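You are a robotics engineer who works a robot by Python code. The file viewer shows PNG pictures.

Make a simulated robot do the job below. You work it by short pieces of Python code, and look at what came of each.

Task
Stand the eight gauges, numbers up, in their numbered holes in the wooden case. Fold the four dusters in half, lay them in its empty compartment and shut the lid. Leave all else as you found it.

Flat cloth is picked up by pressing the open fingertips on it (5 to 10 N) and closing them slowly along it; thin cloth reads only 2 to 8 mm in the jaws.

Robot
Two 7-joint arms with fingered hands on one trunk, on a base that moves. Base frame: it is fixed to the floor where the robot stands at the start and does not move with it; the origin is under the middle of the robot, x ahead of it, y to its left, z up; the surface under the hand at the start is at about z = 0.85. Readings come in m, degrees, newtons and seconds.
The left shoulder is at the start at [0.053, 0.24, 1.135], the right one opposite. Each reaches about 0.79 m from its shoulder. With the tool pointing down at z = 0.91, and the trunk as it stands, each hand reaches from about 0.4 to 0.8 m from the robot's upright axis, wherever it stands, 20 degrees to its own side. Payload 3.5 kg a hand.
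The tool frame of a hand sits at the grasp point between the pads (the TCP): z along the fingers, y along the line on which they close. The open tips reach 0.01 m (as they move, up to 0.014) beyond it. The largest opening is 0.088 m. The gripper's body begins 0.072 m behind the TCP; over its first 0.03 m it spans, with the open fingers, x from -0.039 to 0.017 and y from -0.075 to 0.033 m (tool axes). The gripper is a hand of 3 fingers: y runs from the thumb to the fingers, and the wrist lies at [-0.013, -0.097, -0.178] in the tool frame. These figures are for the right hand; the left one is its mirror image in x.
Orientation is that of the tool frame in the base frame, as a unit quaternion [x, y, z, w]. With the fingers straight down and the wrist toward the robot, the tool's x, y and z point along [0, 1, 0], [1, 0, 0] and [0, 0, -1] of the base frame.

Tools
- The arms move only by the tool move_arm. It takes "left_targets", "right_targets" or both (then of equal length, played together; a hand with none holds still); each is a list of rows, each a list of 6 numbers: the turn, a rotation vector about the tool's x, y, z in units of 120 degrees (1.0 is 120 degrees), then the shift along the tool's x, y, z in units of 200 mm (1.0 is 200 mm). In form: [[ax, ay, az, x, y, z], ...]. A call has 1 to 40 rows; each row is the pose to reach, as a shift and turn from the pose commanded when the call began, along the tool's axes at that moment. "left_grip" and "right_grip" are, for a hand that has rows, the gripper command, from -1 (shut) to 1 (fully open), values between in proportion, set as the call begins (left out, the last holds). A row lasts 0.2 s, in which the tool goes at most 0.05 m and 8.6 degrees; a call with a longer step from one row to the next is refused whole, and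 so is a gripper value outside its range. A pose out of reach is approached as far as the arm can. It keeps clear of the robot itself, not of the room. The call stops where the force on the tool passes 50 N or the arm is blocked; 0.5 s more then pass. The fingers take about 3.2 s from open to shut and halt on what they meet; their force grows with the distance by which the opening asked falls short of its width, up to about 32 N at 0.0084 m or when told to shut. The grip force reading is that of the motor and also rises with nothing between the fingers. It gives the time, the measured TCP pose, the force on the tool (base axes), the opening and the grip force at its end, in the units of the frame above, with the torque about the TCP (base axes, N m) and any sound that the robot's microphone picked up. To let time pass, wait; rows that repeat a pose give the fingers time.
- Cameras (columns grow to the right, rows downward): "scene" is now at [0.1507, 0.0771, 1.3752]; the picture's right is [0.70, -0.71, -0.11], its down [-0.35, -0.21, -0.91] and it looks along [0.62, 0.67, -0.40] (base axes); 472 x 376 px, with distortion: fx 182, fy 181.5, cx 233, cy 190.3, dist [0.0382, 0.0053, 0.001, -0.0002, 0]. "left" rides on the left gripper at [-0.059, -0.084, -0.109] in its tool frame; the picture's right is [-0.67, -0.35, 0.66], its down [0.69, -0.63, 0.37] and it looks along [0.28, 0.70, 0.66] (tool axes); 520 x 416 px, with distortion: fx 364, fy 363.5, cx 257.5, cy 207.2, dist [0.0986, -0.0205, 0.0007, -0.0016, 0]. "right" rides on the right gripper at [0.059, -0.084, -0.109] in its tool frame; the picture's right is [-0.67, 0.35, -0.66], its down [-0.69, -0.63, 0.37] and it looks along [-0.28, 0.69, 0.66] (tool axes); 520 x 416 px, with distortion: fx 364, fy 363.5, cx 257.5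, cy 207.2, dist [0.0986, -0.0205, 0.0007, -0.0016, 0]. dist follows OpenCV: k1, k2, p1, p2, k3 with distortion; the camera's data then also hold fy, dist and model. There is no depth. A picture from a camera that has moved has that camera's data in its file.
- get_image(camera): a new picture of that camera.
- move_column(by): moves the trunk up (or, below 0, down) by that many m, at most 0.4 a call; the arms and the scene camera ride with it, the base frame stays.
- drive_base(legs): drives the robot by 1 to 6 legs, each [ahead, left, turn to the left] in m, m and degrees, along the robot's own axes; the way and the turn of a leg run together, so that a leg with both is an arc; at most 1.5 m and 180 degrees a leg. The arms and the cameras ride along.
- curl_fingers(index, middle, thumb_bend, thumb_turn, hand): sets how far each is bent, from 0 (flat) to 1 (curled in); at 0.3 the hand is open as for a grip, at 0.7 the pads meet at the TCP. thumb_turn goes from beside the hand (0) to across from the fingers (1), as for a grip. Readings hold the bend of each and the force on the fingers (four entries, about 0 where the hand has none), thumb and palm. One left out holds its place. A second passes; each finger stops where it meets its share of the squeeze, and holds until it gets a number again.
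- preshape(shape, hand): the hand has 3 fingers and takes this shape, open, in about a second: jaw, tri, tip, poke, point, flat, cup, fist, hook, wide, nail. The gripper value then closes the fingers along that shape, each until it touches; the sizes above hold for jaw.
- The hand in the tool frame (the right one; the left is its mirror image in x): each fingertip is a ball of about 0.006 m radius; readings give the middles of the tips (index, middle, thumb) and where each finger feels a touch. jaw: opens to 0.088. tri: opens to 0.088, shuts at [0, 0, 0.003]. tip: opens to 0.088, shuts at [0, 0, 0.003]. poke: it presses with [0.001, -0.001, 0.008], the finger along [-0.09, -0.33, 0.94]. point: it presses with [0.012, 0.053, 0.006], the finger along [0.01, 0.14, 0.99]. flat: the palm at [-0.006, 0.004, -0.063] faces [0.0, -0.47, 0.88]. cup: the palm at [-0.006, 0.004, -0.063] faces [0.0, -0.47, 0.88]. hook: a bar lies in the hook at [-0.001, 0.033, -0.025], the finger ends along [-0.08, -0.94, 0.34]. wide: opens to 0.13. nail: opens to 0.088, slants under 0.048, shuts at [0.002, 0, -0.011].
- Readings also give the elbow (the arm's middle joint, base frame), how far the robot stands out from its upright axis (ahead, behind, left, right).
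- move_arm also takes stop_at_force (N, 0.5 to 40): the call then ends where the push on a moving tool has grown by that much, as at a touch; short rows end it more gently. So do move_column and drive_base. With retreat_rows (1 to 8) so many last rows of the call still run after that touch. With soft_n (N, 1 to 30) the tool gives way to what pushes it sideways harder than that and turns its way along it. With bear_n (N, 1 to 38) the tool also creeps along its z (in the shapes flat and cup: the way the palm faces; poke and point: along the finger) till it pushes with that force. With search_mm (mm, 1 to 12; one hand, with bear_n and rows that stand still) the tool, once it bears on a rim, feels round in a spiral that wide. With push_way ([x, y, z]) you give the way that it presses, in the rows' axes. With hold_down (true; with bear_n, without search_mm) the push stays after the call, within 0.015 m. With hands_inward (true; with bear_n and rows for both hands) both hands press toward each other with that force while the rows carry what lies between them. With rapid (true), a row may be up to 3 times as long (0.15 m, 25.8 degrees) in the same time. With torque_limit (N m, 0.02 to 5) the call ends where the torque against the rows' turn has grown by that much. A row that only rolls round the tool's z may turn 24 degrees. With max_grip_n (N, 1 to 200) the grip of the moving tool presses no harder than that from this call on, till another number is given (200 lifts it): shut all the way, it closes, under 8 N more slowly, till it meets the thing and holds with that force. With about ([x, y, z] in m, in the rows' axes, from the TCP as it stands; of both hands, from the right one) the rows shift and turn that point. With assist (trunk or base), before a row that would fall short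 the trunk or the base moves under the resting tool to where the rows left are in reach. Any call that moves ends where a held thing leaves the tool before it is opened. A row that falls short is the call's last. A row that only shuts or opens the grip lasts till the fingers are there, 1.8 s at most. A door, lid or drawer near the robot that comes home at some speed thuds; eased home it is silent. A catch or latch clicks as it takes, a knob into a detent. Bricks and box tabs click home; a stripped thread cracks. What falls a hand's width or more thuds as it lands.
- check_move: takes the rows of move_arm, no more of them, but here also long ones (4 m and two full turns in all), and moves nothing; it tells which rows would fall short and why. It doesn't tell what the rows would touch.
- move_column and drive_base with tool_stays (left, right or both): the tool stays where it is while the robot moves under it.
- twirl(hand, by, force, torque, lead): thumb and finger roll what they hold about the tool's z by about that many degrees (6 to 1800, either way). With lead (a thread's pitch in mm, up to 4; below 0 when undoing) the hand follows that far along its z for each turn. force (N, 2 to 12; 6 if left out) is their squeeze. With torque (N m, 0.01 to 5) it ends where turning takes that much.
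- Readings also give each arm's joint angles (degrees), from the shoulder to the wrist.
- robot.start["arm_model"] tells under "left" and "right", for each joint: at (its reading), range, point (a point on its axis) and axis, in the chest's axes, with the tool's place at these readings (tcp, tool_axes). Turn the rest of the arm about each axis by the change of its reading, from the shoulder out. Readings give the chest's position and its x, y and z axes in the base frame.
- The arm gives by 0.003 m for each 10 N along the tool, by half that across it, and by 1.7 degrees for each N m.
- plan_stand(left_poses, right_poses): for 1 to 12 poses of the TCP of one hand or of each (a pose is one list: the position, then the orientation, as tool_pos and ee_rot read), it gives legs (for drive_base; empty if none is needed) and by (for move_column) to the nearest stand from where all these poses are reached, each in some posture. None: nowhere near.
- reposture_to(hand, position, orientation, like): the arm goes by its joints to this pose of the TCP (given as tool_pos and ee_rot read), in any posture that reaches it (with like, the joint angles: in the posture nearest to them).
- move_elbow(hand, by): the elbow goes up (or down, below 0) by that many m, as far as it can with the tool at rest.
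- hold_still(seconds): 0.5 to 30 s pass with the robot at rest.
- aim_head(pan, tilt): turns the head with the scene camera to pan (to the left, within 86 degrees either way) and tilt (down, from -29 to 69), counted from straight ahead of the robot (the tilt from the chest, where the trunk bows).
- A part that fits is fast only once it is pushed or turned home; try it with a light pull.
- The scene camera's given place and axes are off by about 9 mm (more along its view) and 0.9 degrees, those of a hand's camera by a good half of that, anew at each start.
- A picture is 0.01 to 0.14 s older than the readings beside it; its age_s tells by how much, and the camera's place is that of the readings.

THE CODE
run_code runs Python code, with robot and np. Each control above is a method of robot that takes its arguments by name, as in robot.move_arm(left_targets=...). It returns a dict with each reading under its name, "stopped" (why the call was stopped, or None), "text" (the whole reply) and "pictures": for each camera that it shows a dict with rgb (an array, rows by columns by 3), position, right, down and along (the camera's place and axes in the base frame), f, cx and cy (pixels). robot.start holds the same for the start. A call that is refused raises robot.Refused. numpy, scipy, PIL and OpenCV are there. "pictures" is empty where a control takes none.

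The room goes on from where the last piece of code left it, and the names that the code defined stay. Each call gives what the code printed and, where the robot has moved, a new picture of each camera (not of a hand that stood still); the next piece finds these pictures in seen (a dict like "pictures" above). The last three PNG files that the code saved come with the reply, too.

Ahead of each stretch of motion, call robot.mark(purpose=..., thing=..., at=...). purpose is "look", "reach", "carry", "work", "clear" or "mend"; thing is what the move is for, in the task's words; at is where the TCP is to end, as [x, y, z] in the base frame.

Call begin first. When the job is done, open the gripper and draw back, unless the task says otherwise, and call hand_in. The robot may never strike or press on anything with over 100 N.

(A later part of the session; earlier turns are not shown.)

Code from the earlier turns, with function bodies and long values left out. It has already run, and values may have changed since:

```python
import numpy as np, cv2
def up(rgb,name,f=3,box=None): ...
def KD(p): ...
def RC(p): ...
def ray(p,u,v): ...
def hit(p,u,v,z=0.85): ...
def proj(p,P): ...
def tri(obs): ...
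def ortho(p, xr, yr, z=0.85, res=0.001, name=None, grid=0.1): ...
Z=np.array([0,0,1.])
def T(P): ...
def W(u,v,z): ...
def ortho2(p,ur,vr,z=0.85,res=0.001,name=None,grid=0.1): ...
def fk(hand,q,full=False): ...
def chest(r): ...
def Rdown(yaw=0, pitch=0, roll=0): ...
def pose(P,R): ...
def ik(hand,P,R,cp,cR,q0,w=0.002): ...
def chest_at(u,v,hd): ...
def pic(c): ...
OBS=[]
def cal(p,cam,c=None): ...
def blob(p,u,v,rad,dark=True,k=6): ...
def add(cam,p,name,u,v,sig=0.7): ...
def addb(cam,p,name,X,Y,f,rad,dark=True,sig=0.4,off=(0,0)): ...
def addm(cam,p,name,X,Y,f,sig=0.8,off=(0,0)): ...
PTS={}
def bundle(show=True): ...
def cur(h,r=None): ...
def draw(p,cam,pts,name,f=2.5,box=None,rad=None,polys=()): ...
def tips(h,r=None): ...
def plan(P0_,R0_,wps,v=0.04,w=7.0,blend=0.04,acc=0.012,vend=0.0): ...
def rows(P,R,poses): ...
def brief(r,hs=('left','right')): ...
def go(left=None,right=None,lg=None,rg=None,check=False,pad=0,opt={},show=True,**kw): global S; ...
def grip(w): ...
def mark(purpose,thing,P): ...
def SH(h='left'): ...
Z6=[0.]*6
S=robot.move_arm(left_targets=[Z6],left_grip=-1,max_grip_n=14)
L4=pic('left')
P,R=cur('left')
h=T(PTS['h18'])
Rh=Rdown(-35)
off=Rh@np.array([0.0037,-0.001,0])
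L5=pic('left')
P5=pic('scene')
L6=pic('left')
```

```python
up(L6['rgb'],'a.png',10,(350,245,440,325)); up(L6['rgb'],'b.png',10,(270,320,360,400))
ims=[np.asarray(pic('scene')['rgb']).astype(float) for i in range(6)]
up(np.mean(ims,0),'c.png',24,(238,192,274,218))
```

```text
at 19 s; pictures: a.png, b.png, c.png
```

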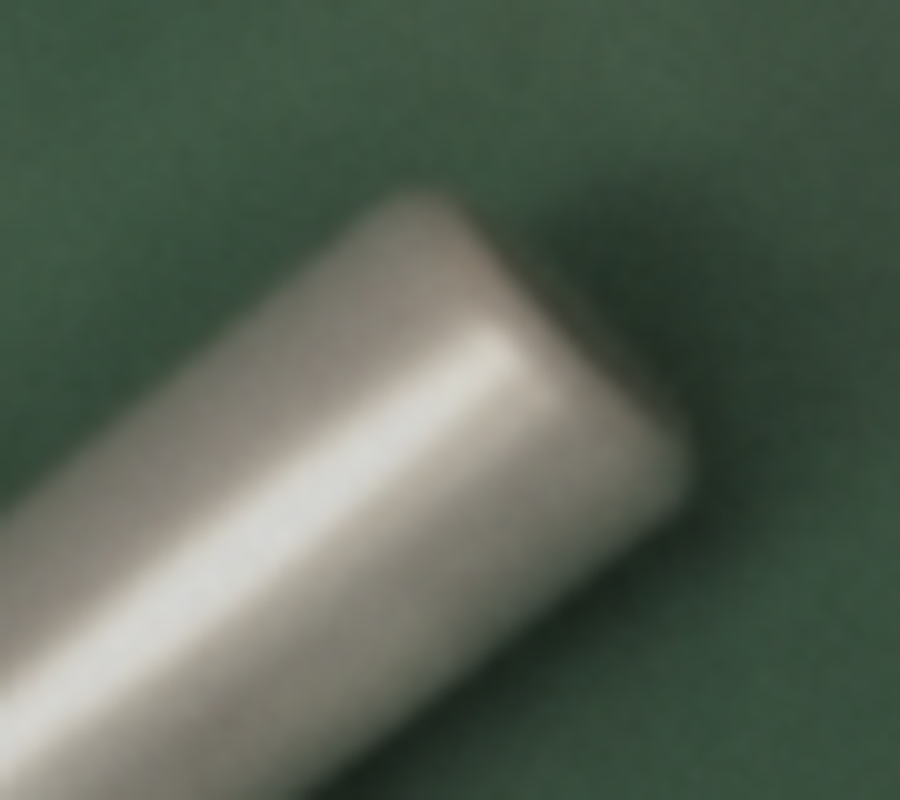

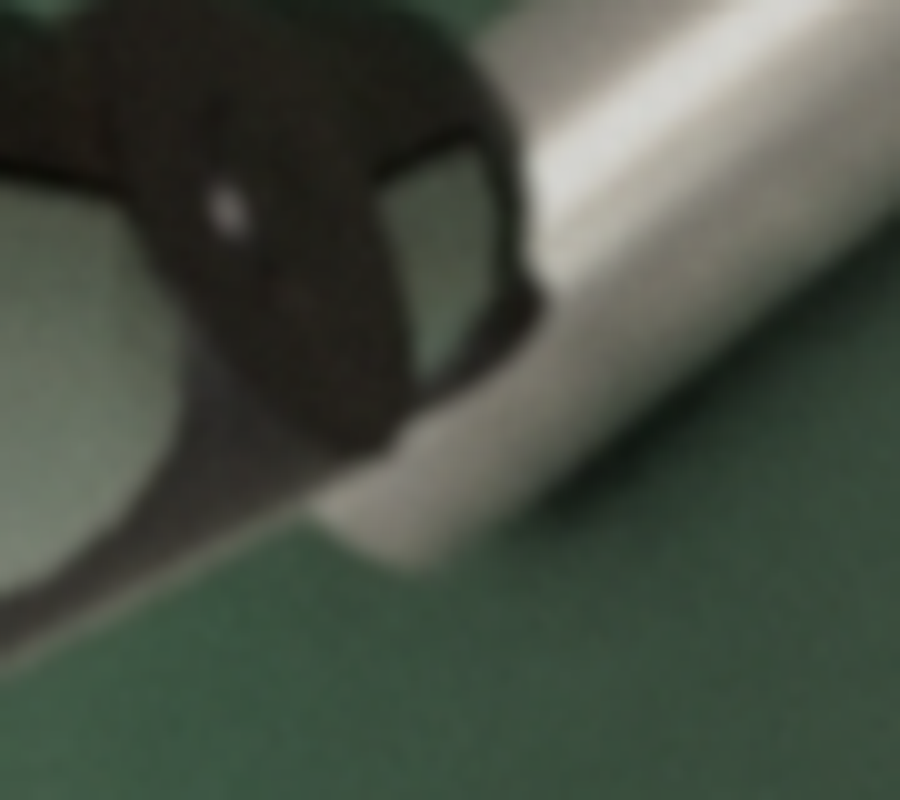

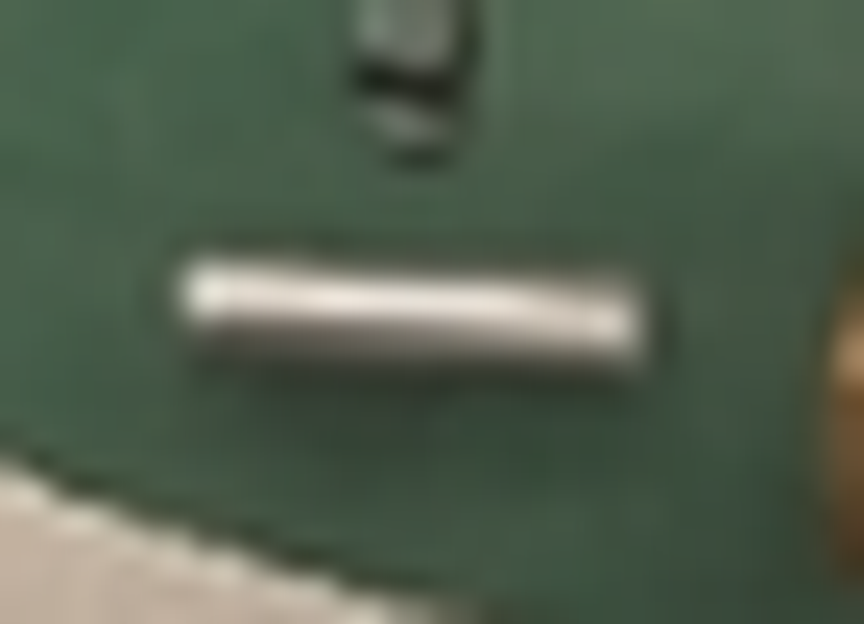

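```python
h=T(PTS['h18'])
Pg=W(0.6551,0.7089,0.863); Rg=Rdown(19,0,-25)
def chk(h_,poses):
    t=robot.check_move(**{h_+'_targets':rows(*cur(h_),poses)})['text']; return ' | '.join(l for l in t.split('\n') if 'fingertips at' not in l)
def dense(P,R,wps,n=None,**o):
    m,at=plan(P,R,wps,**o); return at(n or m)
c_,R_=chest(S)
for psi in(-110,-90,-70,-50,-30):
    Rf=Rdown(psi,0,65)
    ps=[(Pg,Rg)]+dense(Pg,Rg,[(Pg+Z*0.08,None),(W(h[0],h[1],0.96),Rf),(W(h[0],h[1],0.915),None)],n=24)
    q=S['left_joint angles']
    for P_,R__ in ps: q,e,a=ik('left',P_,R__,c_,R_,q)
    P_,Rt,pp=fk('left',q,True)
    print(psi,chk('left',ps),np.round(q),round(e,1),'elb',np.round(T(c_+R_@pp[3]),2),'wrist',np.round(T(c_+R_@pp[5]),2),'cam',np.round(T(ps[-1][0]+Rf@np.array([-.059,-.084,-.109])),3))
```

```text
-110 every row is in reach [ 54.  70. -61. 106.  19. -12.  -9.] 0.0 elb [0.48 0.81 1.08] wrist [0.6  0.57 1.  ] cam [0.63  0.542 0.908]
-90 every row is in reach [ 47.  61. -51. 112.  16. -48.  10.] 0.0 elb [0.48 0.79 1.03] wrist [0.56 0.52 1.  ] cam [0.594 0.505 0.908]
-70 every row is in reach [ 54.  53. -58. 111.  19. -81.  33.] 0.0 elb [0.5  0.74 1.02] wrist [0.54 0.46 1.  ] cam [0.573 0.458 0.908]
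-50 every row is in reach [  64.   44.  -66.  102.   33. -110.   55.] 0.0 elb [0.52 0.68 1.03] wrist [0.54 0.39 1.  ] cam [0.569 0.406 0.908]
-30 every row is in reach [  71.   34.  -70.   87.   52. -134.   78.] 0.0 elb [0.52 0.62 1.04] wrist [0.56 0.33 1.  ] cam [0.583 0.356 0.908]
at 19 s; pictures: scene
```

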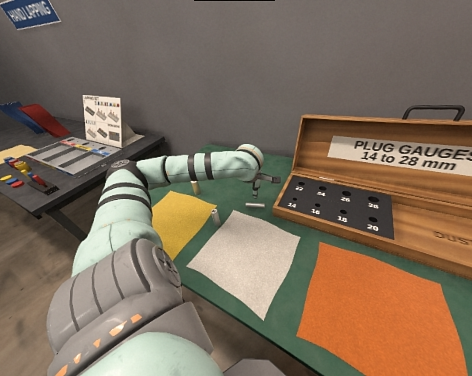

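```python
Rg=Rdown(19,0,-25); Pg=W(0.6551,0.7089,0.8628)
go(left=[(Pg+Z*0.025,Rg),(Pg,None,0.01)],opt=dict(v=0.025,acc=0.008),pad=1)
L7=pic('left'); up(L7['rgb'],'a.png',2.5)
def squeeze(h,w,n=1,**kw):
    global S
    S=robot.move_arm(**{h+'_targets':[Z6]*n,h+'_grip':grip(w)},**kw); brief(S,[h]); print(S[h+'_fingertips'],S.get(h+'_touch'),S[h+'_bend'])
if max(S['left_finger forces'])<3:
    squeeze('left',0.009,max_grip_n=200)
    L8=pic('left'); up(L8['rgb'],'b.png',2.5)
```

```text
t 21.6 stopped None base [-0.0962, 0.4523, -0.0] chest [-0.0803, 0.4515, 1.1408]
left [0.6554 0.7085 0.8639] ypr [ 21.1  -9.4 -23.5] F [0.9 0.6 5. ] M [-0.04, 0.34, 0.19] w 0.0406 g 0.1 ff [0.0, 3.6, 0.0, 0.0, 0.0, 0.0] q [-13, 70, 10, 118, 58, -61, 97] elb [0.3  0.93 1.04]
>> ["left joints allow a turn about the tool's z of: [30.0, -60.0]"]
at 22 s; pictures: scene, left, a.png
```

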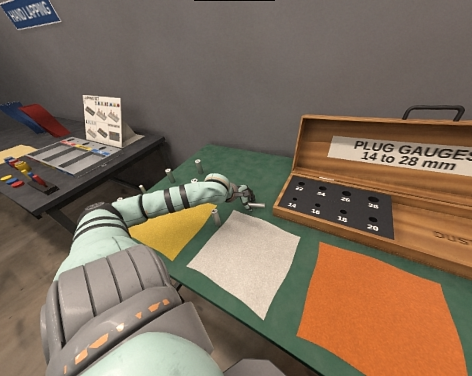

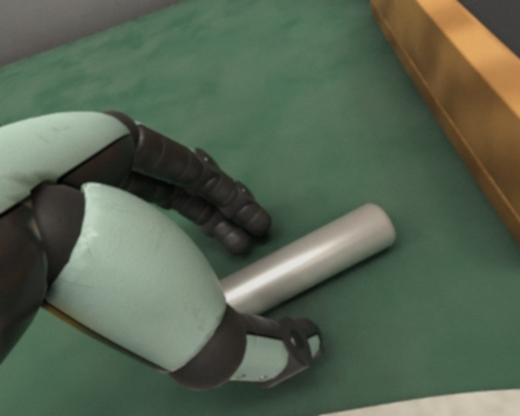

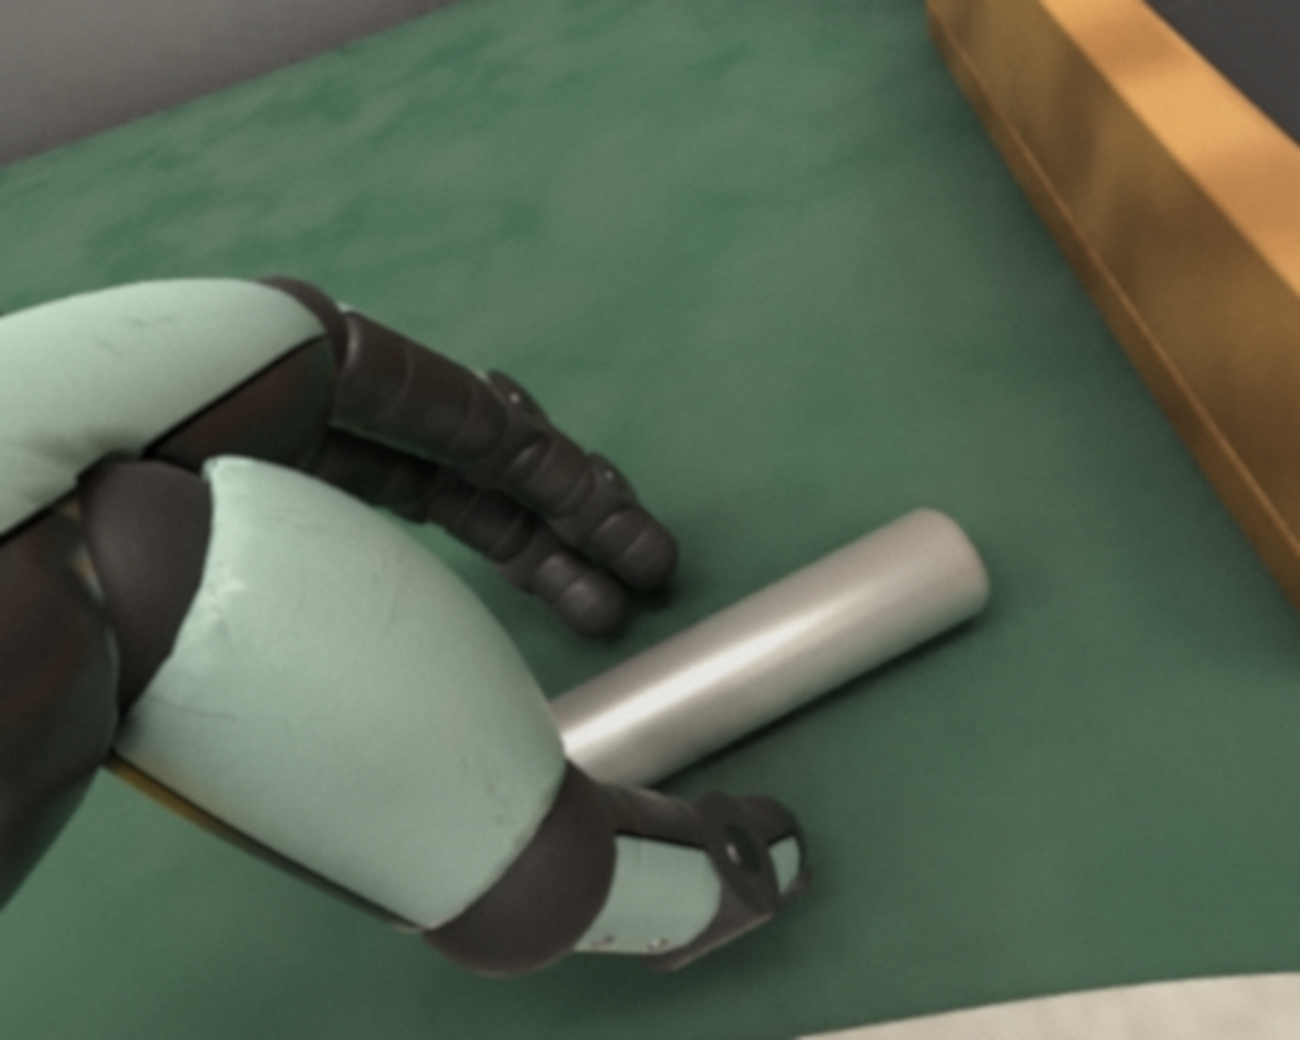

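```python
P,R=cur('left'); print(S['left_fingertips'],S.get('left_touch'))
rw=rows(P,R,[(P+Z*0.0013,R)])*7
S=robot.move_arm(left_targets=rw,left_grip=grip(0.009),max_grip_n=200); brief(S,['left']); print(S['left_fingertips'],S.get('left_touch'),S['left_bend'])
L8=pic('left'); up(L8['rgb'],'b.png',2.5)
```

```text
[[-0.0047, 0.026, 0.003], [0.0092, 0.0258, 0.0031], [-0.0005, -0.0263, 0.0019]] [None, [0.0123, 0.0253, 0.0097], None]
t 23.5 stopped None base [-0.0961, 0.4523, -0.0] chest [-0.08, 0.4517, 1.1407]
left [0.6552 0.7084 0.8648] ypr [ 21.1  -9.3 -23.6] F [0.4 0.6 0.3] M [-0.09, 0.18, -0.06] w 0.0117 g 12.3 ff [8.2, 4.8, 0.0, 0.0, 13.4, 0.0] q [-13, 71, 10, 119, 58, -61, 97] elb [0.3  0.93 1.04]
>> ["left joints allow a turn about the tool's z of: [30.0, -60.0]"]
[[-0.0042, 0.0098, 0.0032], [0.0083, 0.0118, 0.0027], [-0.0006, -0.0129, 0.0018]] [[-0.0034, 0.0071, 0.0039], [0.0089, 0.0077, 0.003], [0.0012, -0.0094, 0.0031]] [0.66, 0.65, 0.63, 1.0]
at 23 s; pictures: scene, left, b.png
```

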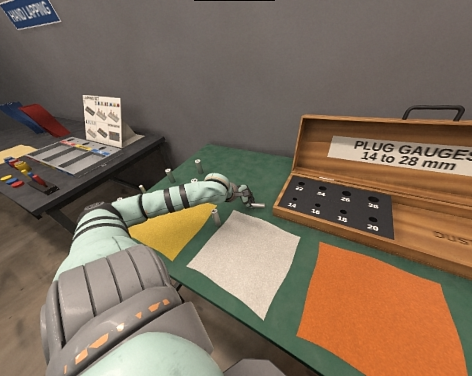

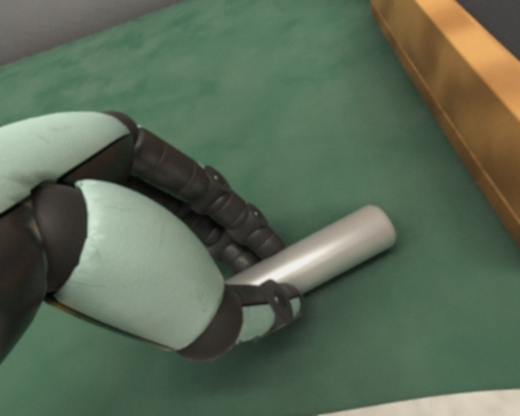

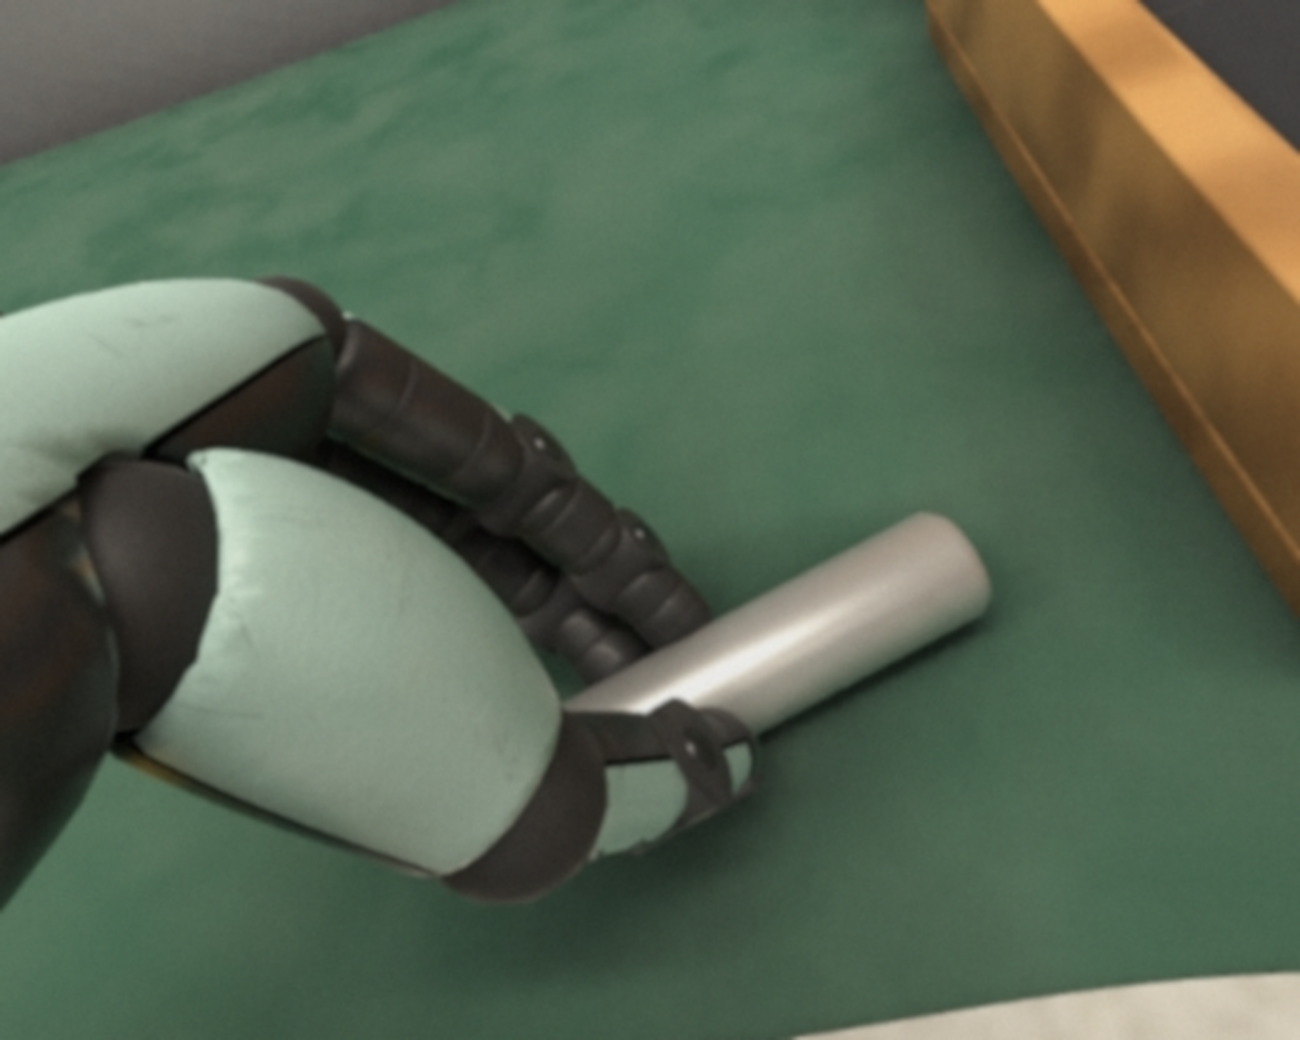

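```python
def hs(h='left'): print(S[h+'_fingertips'],S.get(h+'_touch'),S[h+'_bend'])
P,R=cur('left')
mark('mend','gauge 18',W(0.718,0.421,0.915))
go(left=[(P+Z*0.02,None)],opt=dict(v=0.012,acc=0.006),pad=2); hs()
L9=pic('left'); up(L9['rgb'],'b.png',2.5)
```

```text
t 24.6 stopped stopped in row 5 (left hand): the held thing left the tool; the commanded pose is now the measured one base [-0.0961, 0.4523, -0.0] chest [-0.08, 0.4518, 1.1407]
left [0.6552 0.7088 0.8843] ypr [ 21.1  -9.3 -23.6] F [ 0.6  0.6 -1.9] M [-0.04, -0.01, -0.13] w 0.0086 g 0.1 ff [0.1, 0.1, 0.1, 0.1, 0.0, 0.1] q [-14, 73, 13, 120, 61, -63, 98] elb [0.31 0.94 1.06]
>> ["left joints allow a turn about the tool's z of: [30.0, -60.0]", 'stopped in row 5 (left hand): the held thing left the tool; the commanded pose is now the measured one']
[[-0.0052, 0.0101, 0.0029], [0.0087, 0.0095, 0.0025], [-0.0002, -0.0105, 0.0022]] None [0.66, 0.66, 0.66, 1.0]
at 25 s; pictures: scene, left, b.png
```

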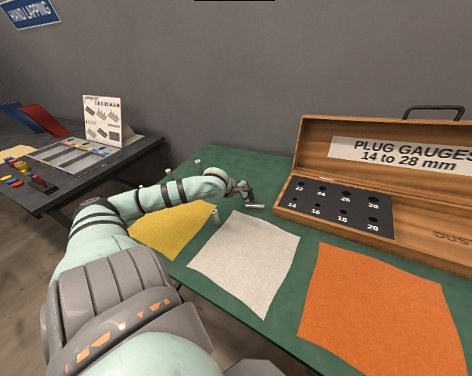

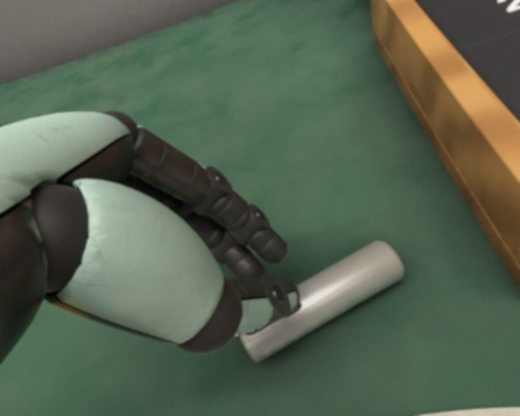

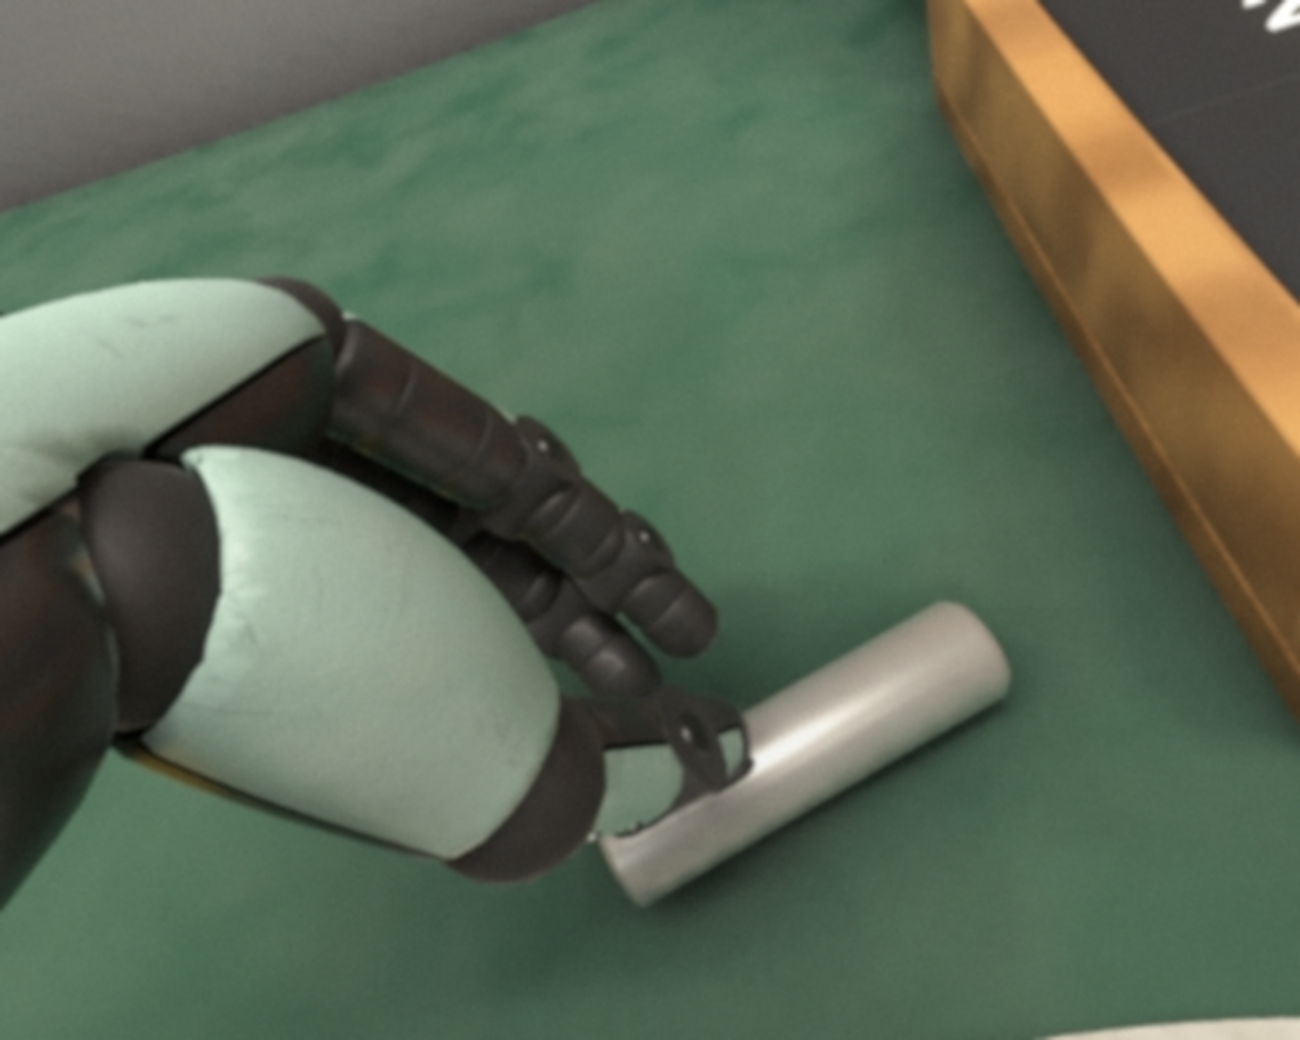

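```python
ortho2(cal(L9,'left'),(0.62,0.70),(0.64,0.76),z=0.859,res=0.00012,name='a.png',grid=0.01)
mark('mend','gauge 18',W(0.652,0.717,0.86))
S=robot.preshape(shape='tip',hand='left'); brief(S,['left']); hs()
L10=pic('left'); up(L10['rgb'],'b.png',2.5)
```

```text
t 25.5 stopped None base [-0.0961, 0.4523, -0.0] chest [-0.08, 0.4518, 1.1407]
left [0.6552 0.7089 0.8842] ypr [ 21.1  -9.3 -23.6] F [ 0.6  0.6 -1.7] M [-0.05, 0.0, -0.07] w 0.0824 g 0.0 ff [0.1, 0.0, 0.0, 0.1, 0.1, 0.0] q [-14, 73, 13, 120, 61, -63, 98] elb [0.31 0.94 1.06]
[[-0.0007, 0.0493, 0.0015], [0.0078, -0.0031, -0.0386], [-0.0004, -0.05, 0.0013]] None [0.31, 0.92, 0.34, 0.97]
at 26 s; pictures: scene, left, a.png, b.png
```

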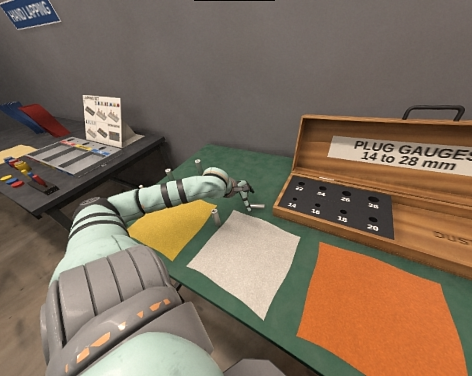

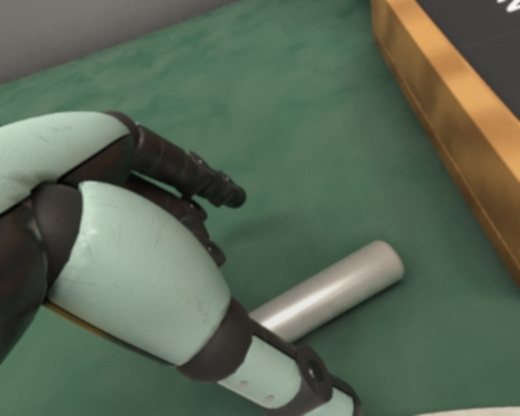

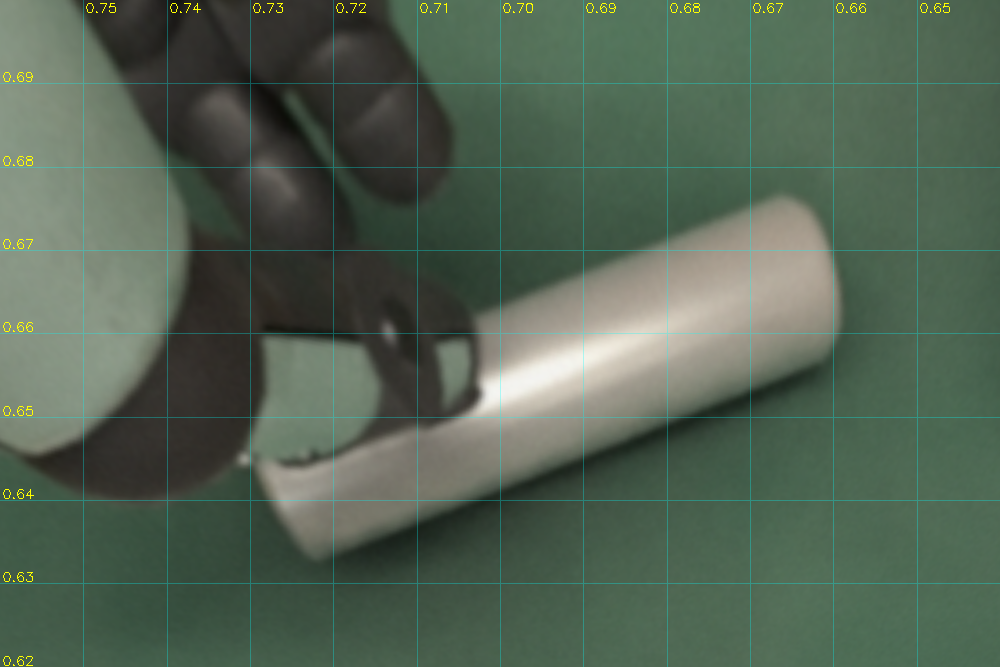

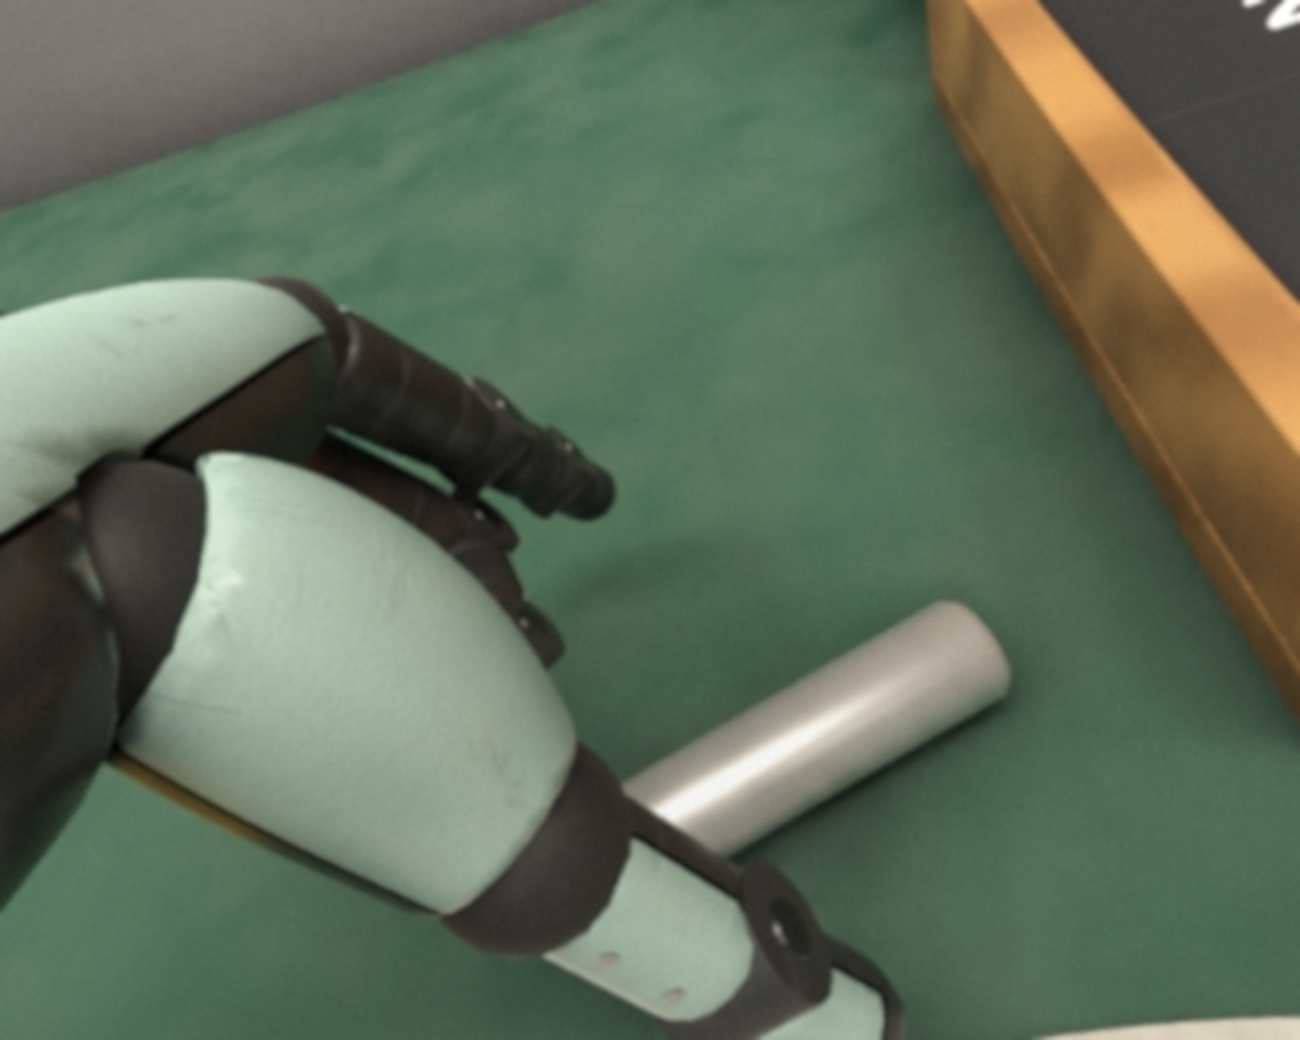

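```python
Rg=Rdown(21.4,0,-25); Pg=W(0.6473,0.7111,0.8595)
go(left=[(Pg+Z*0.012,Rg),(Pg,None,0.005)],opt=dict(v=0.008,acc=0.006),lg=grip(0.034),pad=3); hs()
L11=pic('left'); up(L11['rgb'],'b.png',2.5)
print([np.round(T(t),4) for t in tips('left')])
```

```text
t 27.5 stopped None base [-0.0961, 0.4523, -0.0] chest [-0.0803, 0.4516, 1.1407]
left [0.6469 0.7112 0.8604] ypr [ 23.2  -9.3 -23.5] F [1.1 1.7 2.9] M [-0.32, 0.23, 0.07] w 0.0325 g 0.1 ff [0.0, 0.1, 0.0, 0.0, 2.4, 0.1] q [-14, 69, 10, 120, 56, -63, 100] elb [0.3  0.93 1.04]
>> ["left joints allow a turn about the tool's z of: [350.0, -60.0]"]
[[-0.0004, 0.0229, 0.0044], [0.0063, -0.003, -0.0391], [-0.0001, -0.0229, 0.0026]] [None, None, [0.0036, -0.0249, 0.0101]] [0.54, 0.93, 0.56, 1.0]
[array([0.669 , 0.7175, 0.8566]), array([0.636 , 0.731 , 0.8931]), array([0.626 , 0.7018, 0.8581])]
at 28 s; pictures: scene, left, b.png
```

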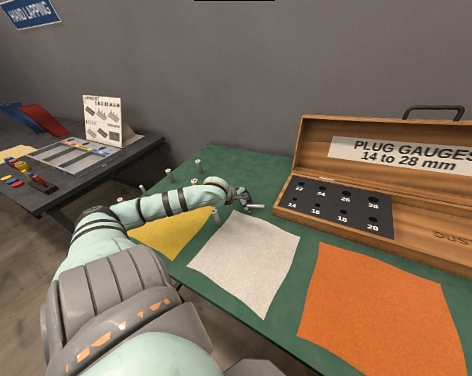

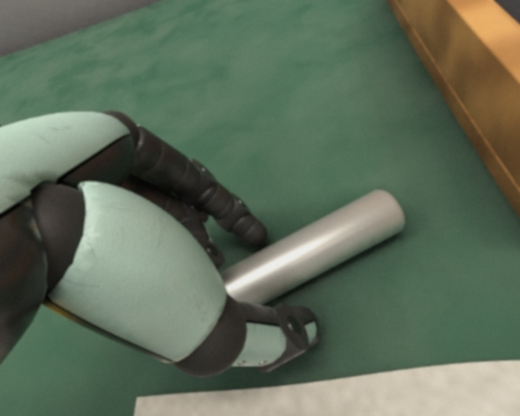

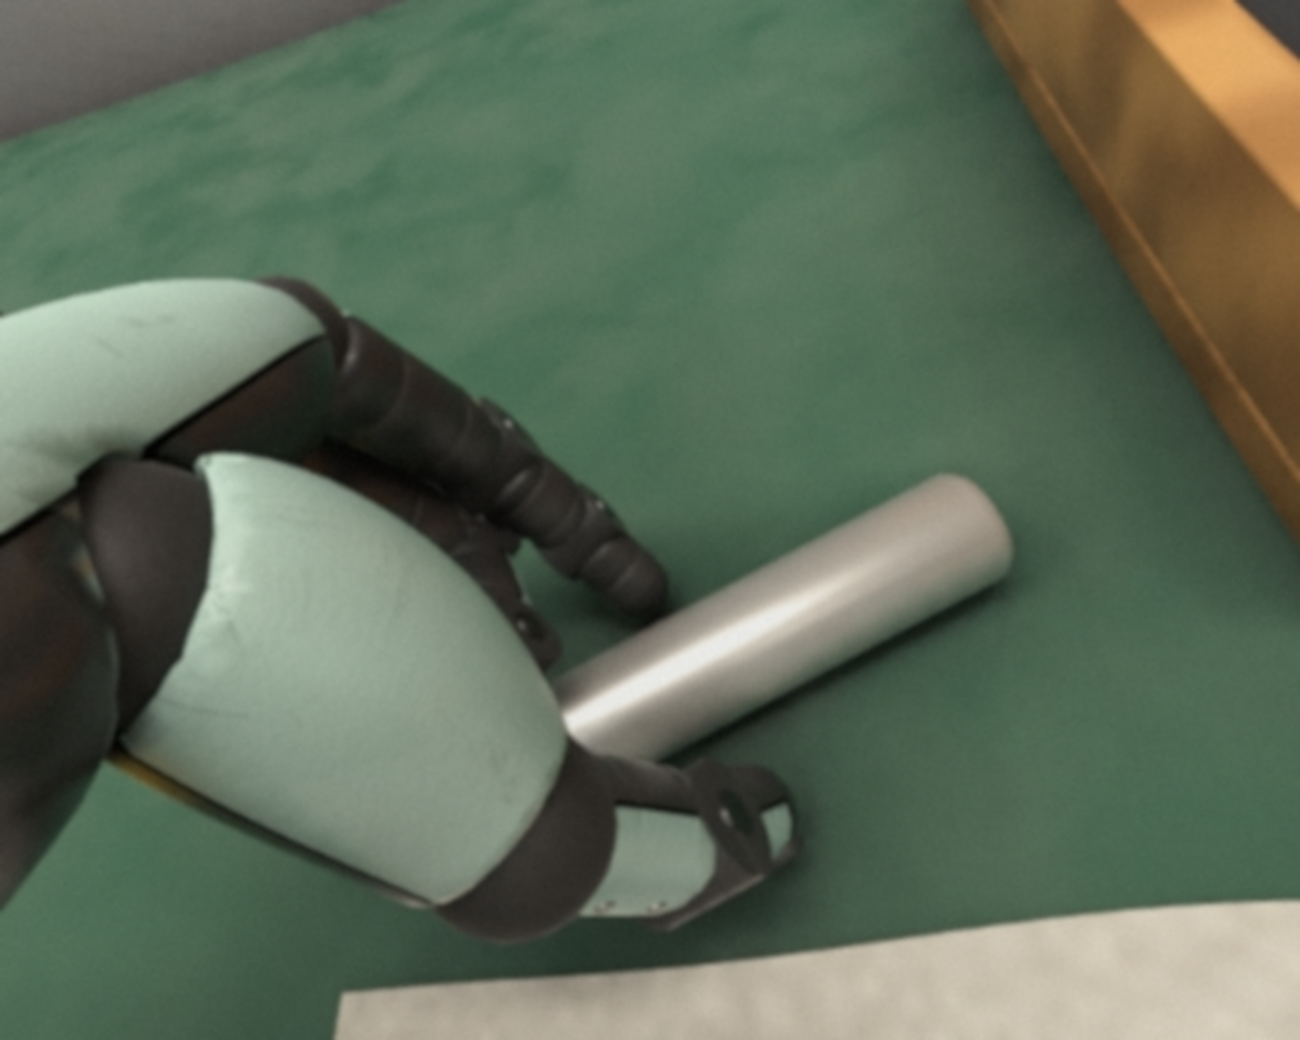

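```python
squeeze('left',0.0,max_grip_n=9)
print([np.round(T(t),4) for t in tips('left')])
P,R=cur('left'); print([np.round(T(P+R@np.array(t)),4) for t in S['left_touch'] if t])
L12=pic('left'); up(L12['rgb'],'b.png',2.5)
```

```text
t 29.2 stopped None base [-0.0961, 0.4523, -0.0] chest [-0.0805, 0.4512, 1.1407]
left [0.6463 0.7108 0.8604] ypr [ 23.3  -9.2 -23.4] F [-0.5  0.3  2.5] M [-0.26, 0.25, 0.07] w 0.0117 g 8.8 ff [9.0, 0.0, 0.1, 0.0, 12.1, 0.0] q [-14, 69, 10, 120, 56, -63, 100] elb [0.3  0.93 1.04]
>> ["left joints allow a turn about the tool's z of: [350.0, -60.0]"]
[[-0.001, 0.0091, 0.003], [0.0057, -0.0032, -0.0441], [-0.0008, -0.0143, 0.0034]] [[-0.0013, 0.0056, 0.0031], None, [-0.0007, -0.0123, 0.0038]] [0.66, 0.96, 0.63, 1.0]
[array([0.6555, 0.7121, 0.8581]), array([0.6347, 0.7319, 0.8979]), array([0.6337, 0.7036, 0.8577])]
[array([0.6524, 0.7106, 0.8581]), array([0.6356, 0.7043, 0.8573])]
at 29 s; pictures: scene, left, b.png
```

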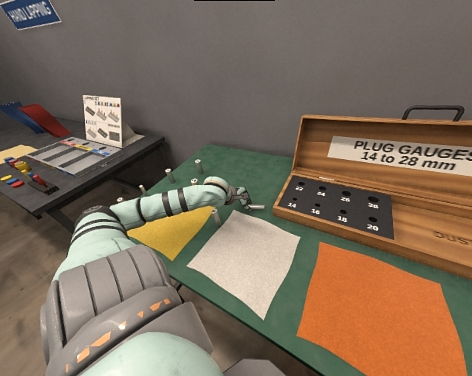

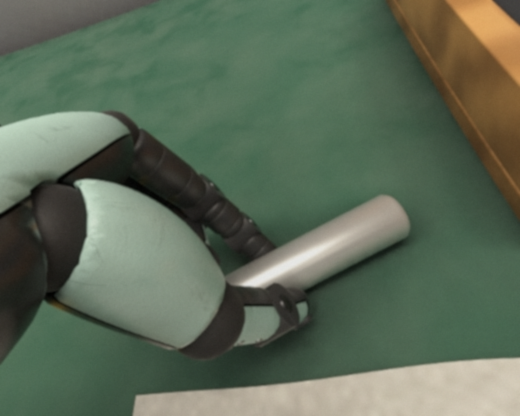

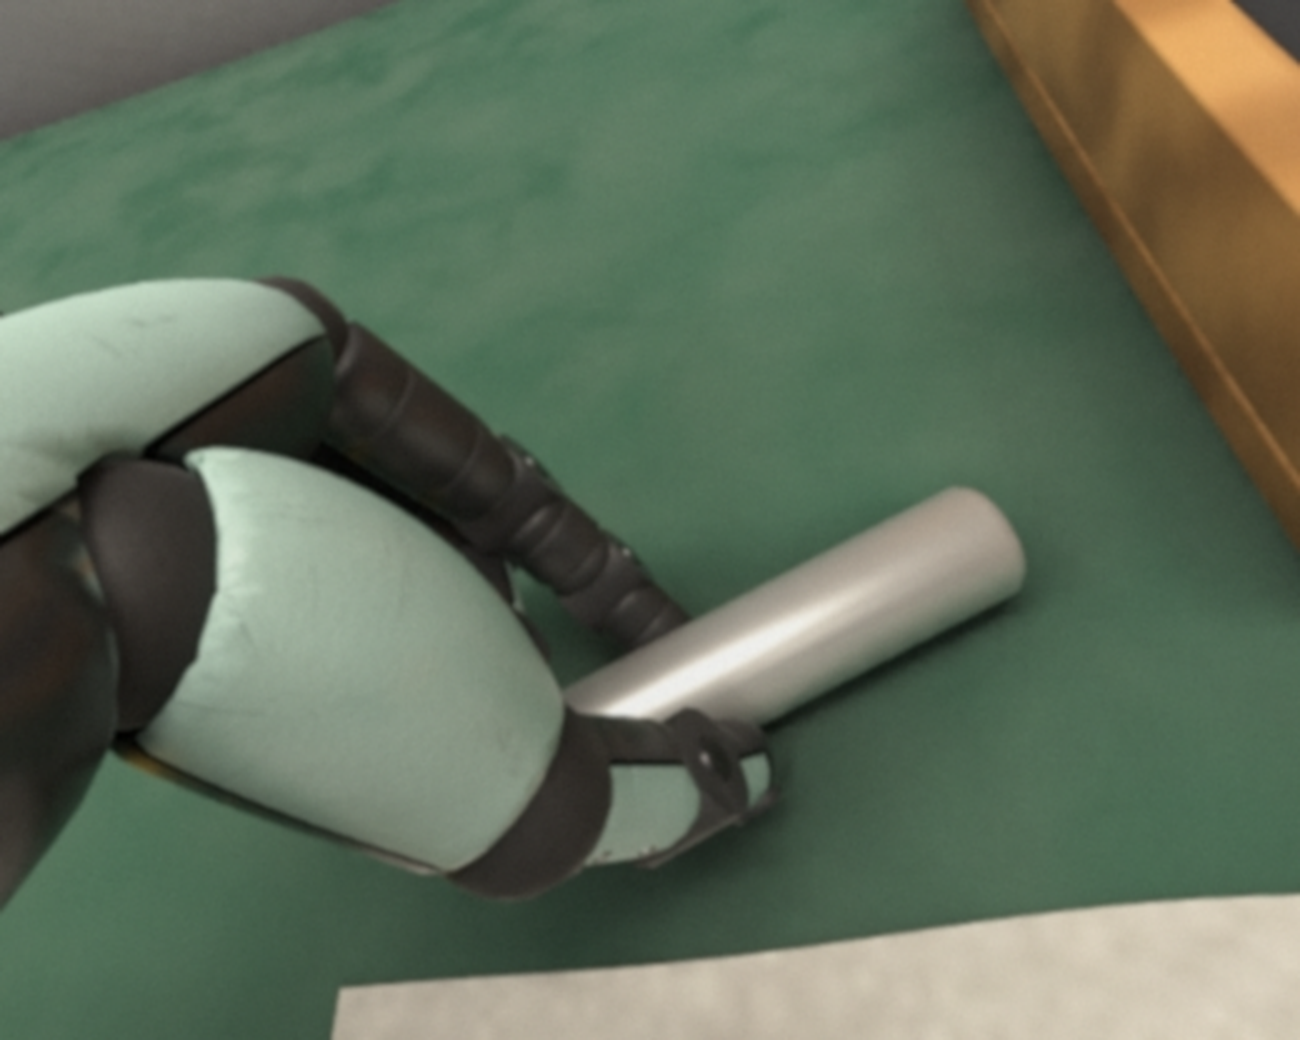

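```python
P,R=cur('left')
bdir=W(np.sin(np.radians(21.4)),-np.cos(np.radians(21.4)),0)
go(left=[(P+Z*0.016+bdir*0.002,None)],opt=dict(v=0.005,acc=0.004),pad=1); hs()
L13=pic('left'); up(L13['rgb'],'b.png',2.5); up(pic('scene')['rgb'],'a.png',12,(215,170,285,225))
```

```text
t 30.7 stopped None base [-0.0961, 0.4523, -0.0] chest [-0.0799, 0.4519, 1.1407]
left [0.6482 0.7096 0.8751] ypr [ 23.2  -9.3 -23.3] F [-0.6  0.9 -3. ] M [-0.23, -0.04, -0.02] w 0.0101 g 8.5 ff [9.3, 0.0, 0.0, 0.0, 9.4, 0.1] q [-15, 71, 12, 122, 58, -65, 101] elb [0.3  0.93 1.05]
>> ["left joints allow a turn about the tool's z of: [40.0, -50.0]"]
[[-0.001, 0.0091, 0.003], [0.0064, -0.0026, -0.0481], [-0.0006, -0.0161, 0.003]] [[-0.0009, 0.0078, 0.0028], None, [-0.0003, -0.0111, 0.0032]] [0.65, 1.0, 0.64, 1.0]
at 31 s; pictures: scene, left, b.png, a.png
```

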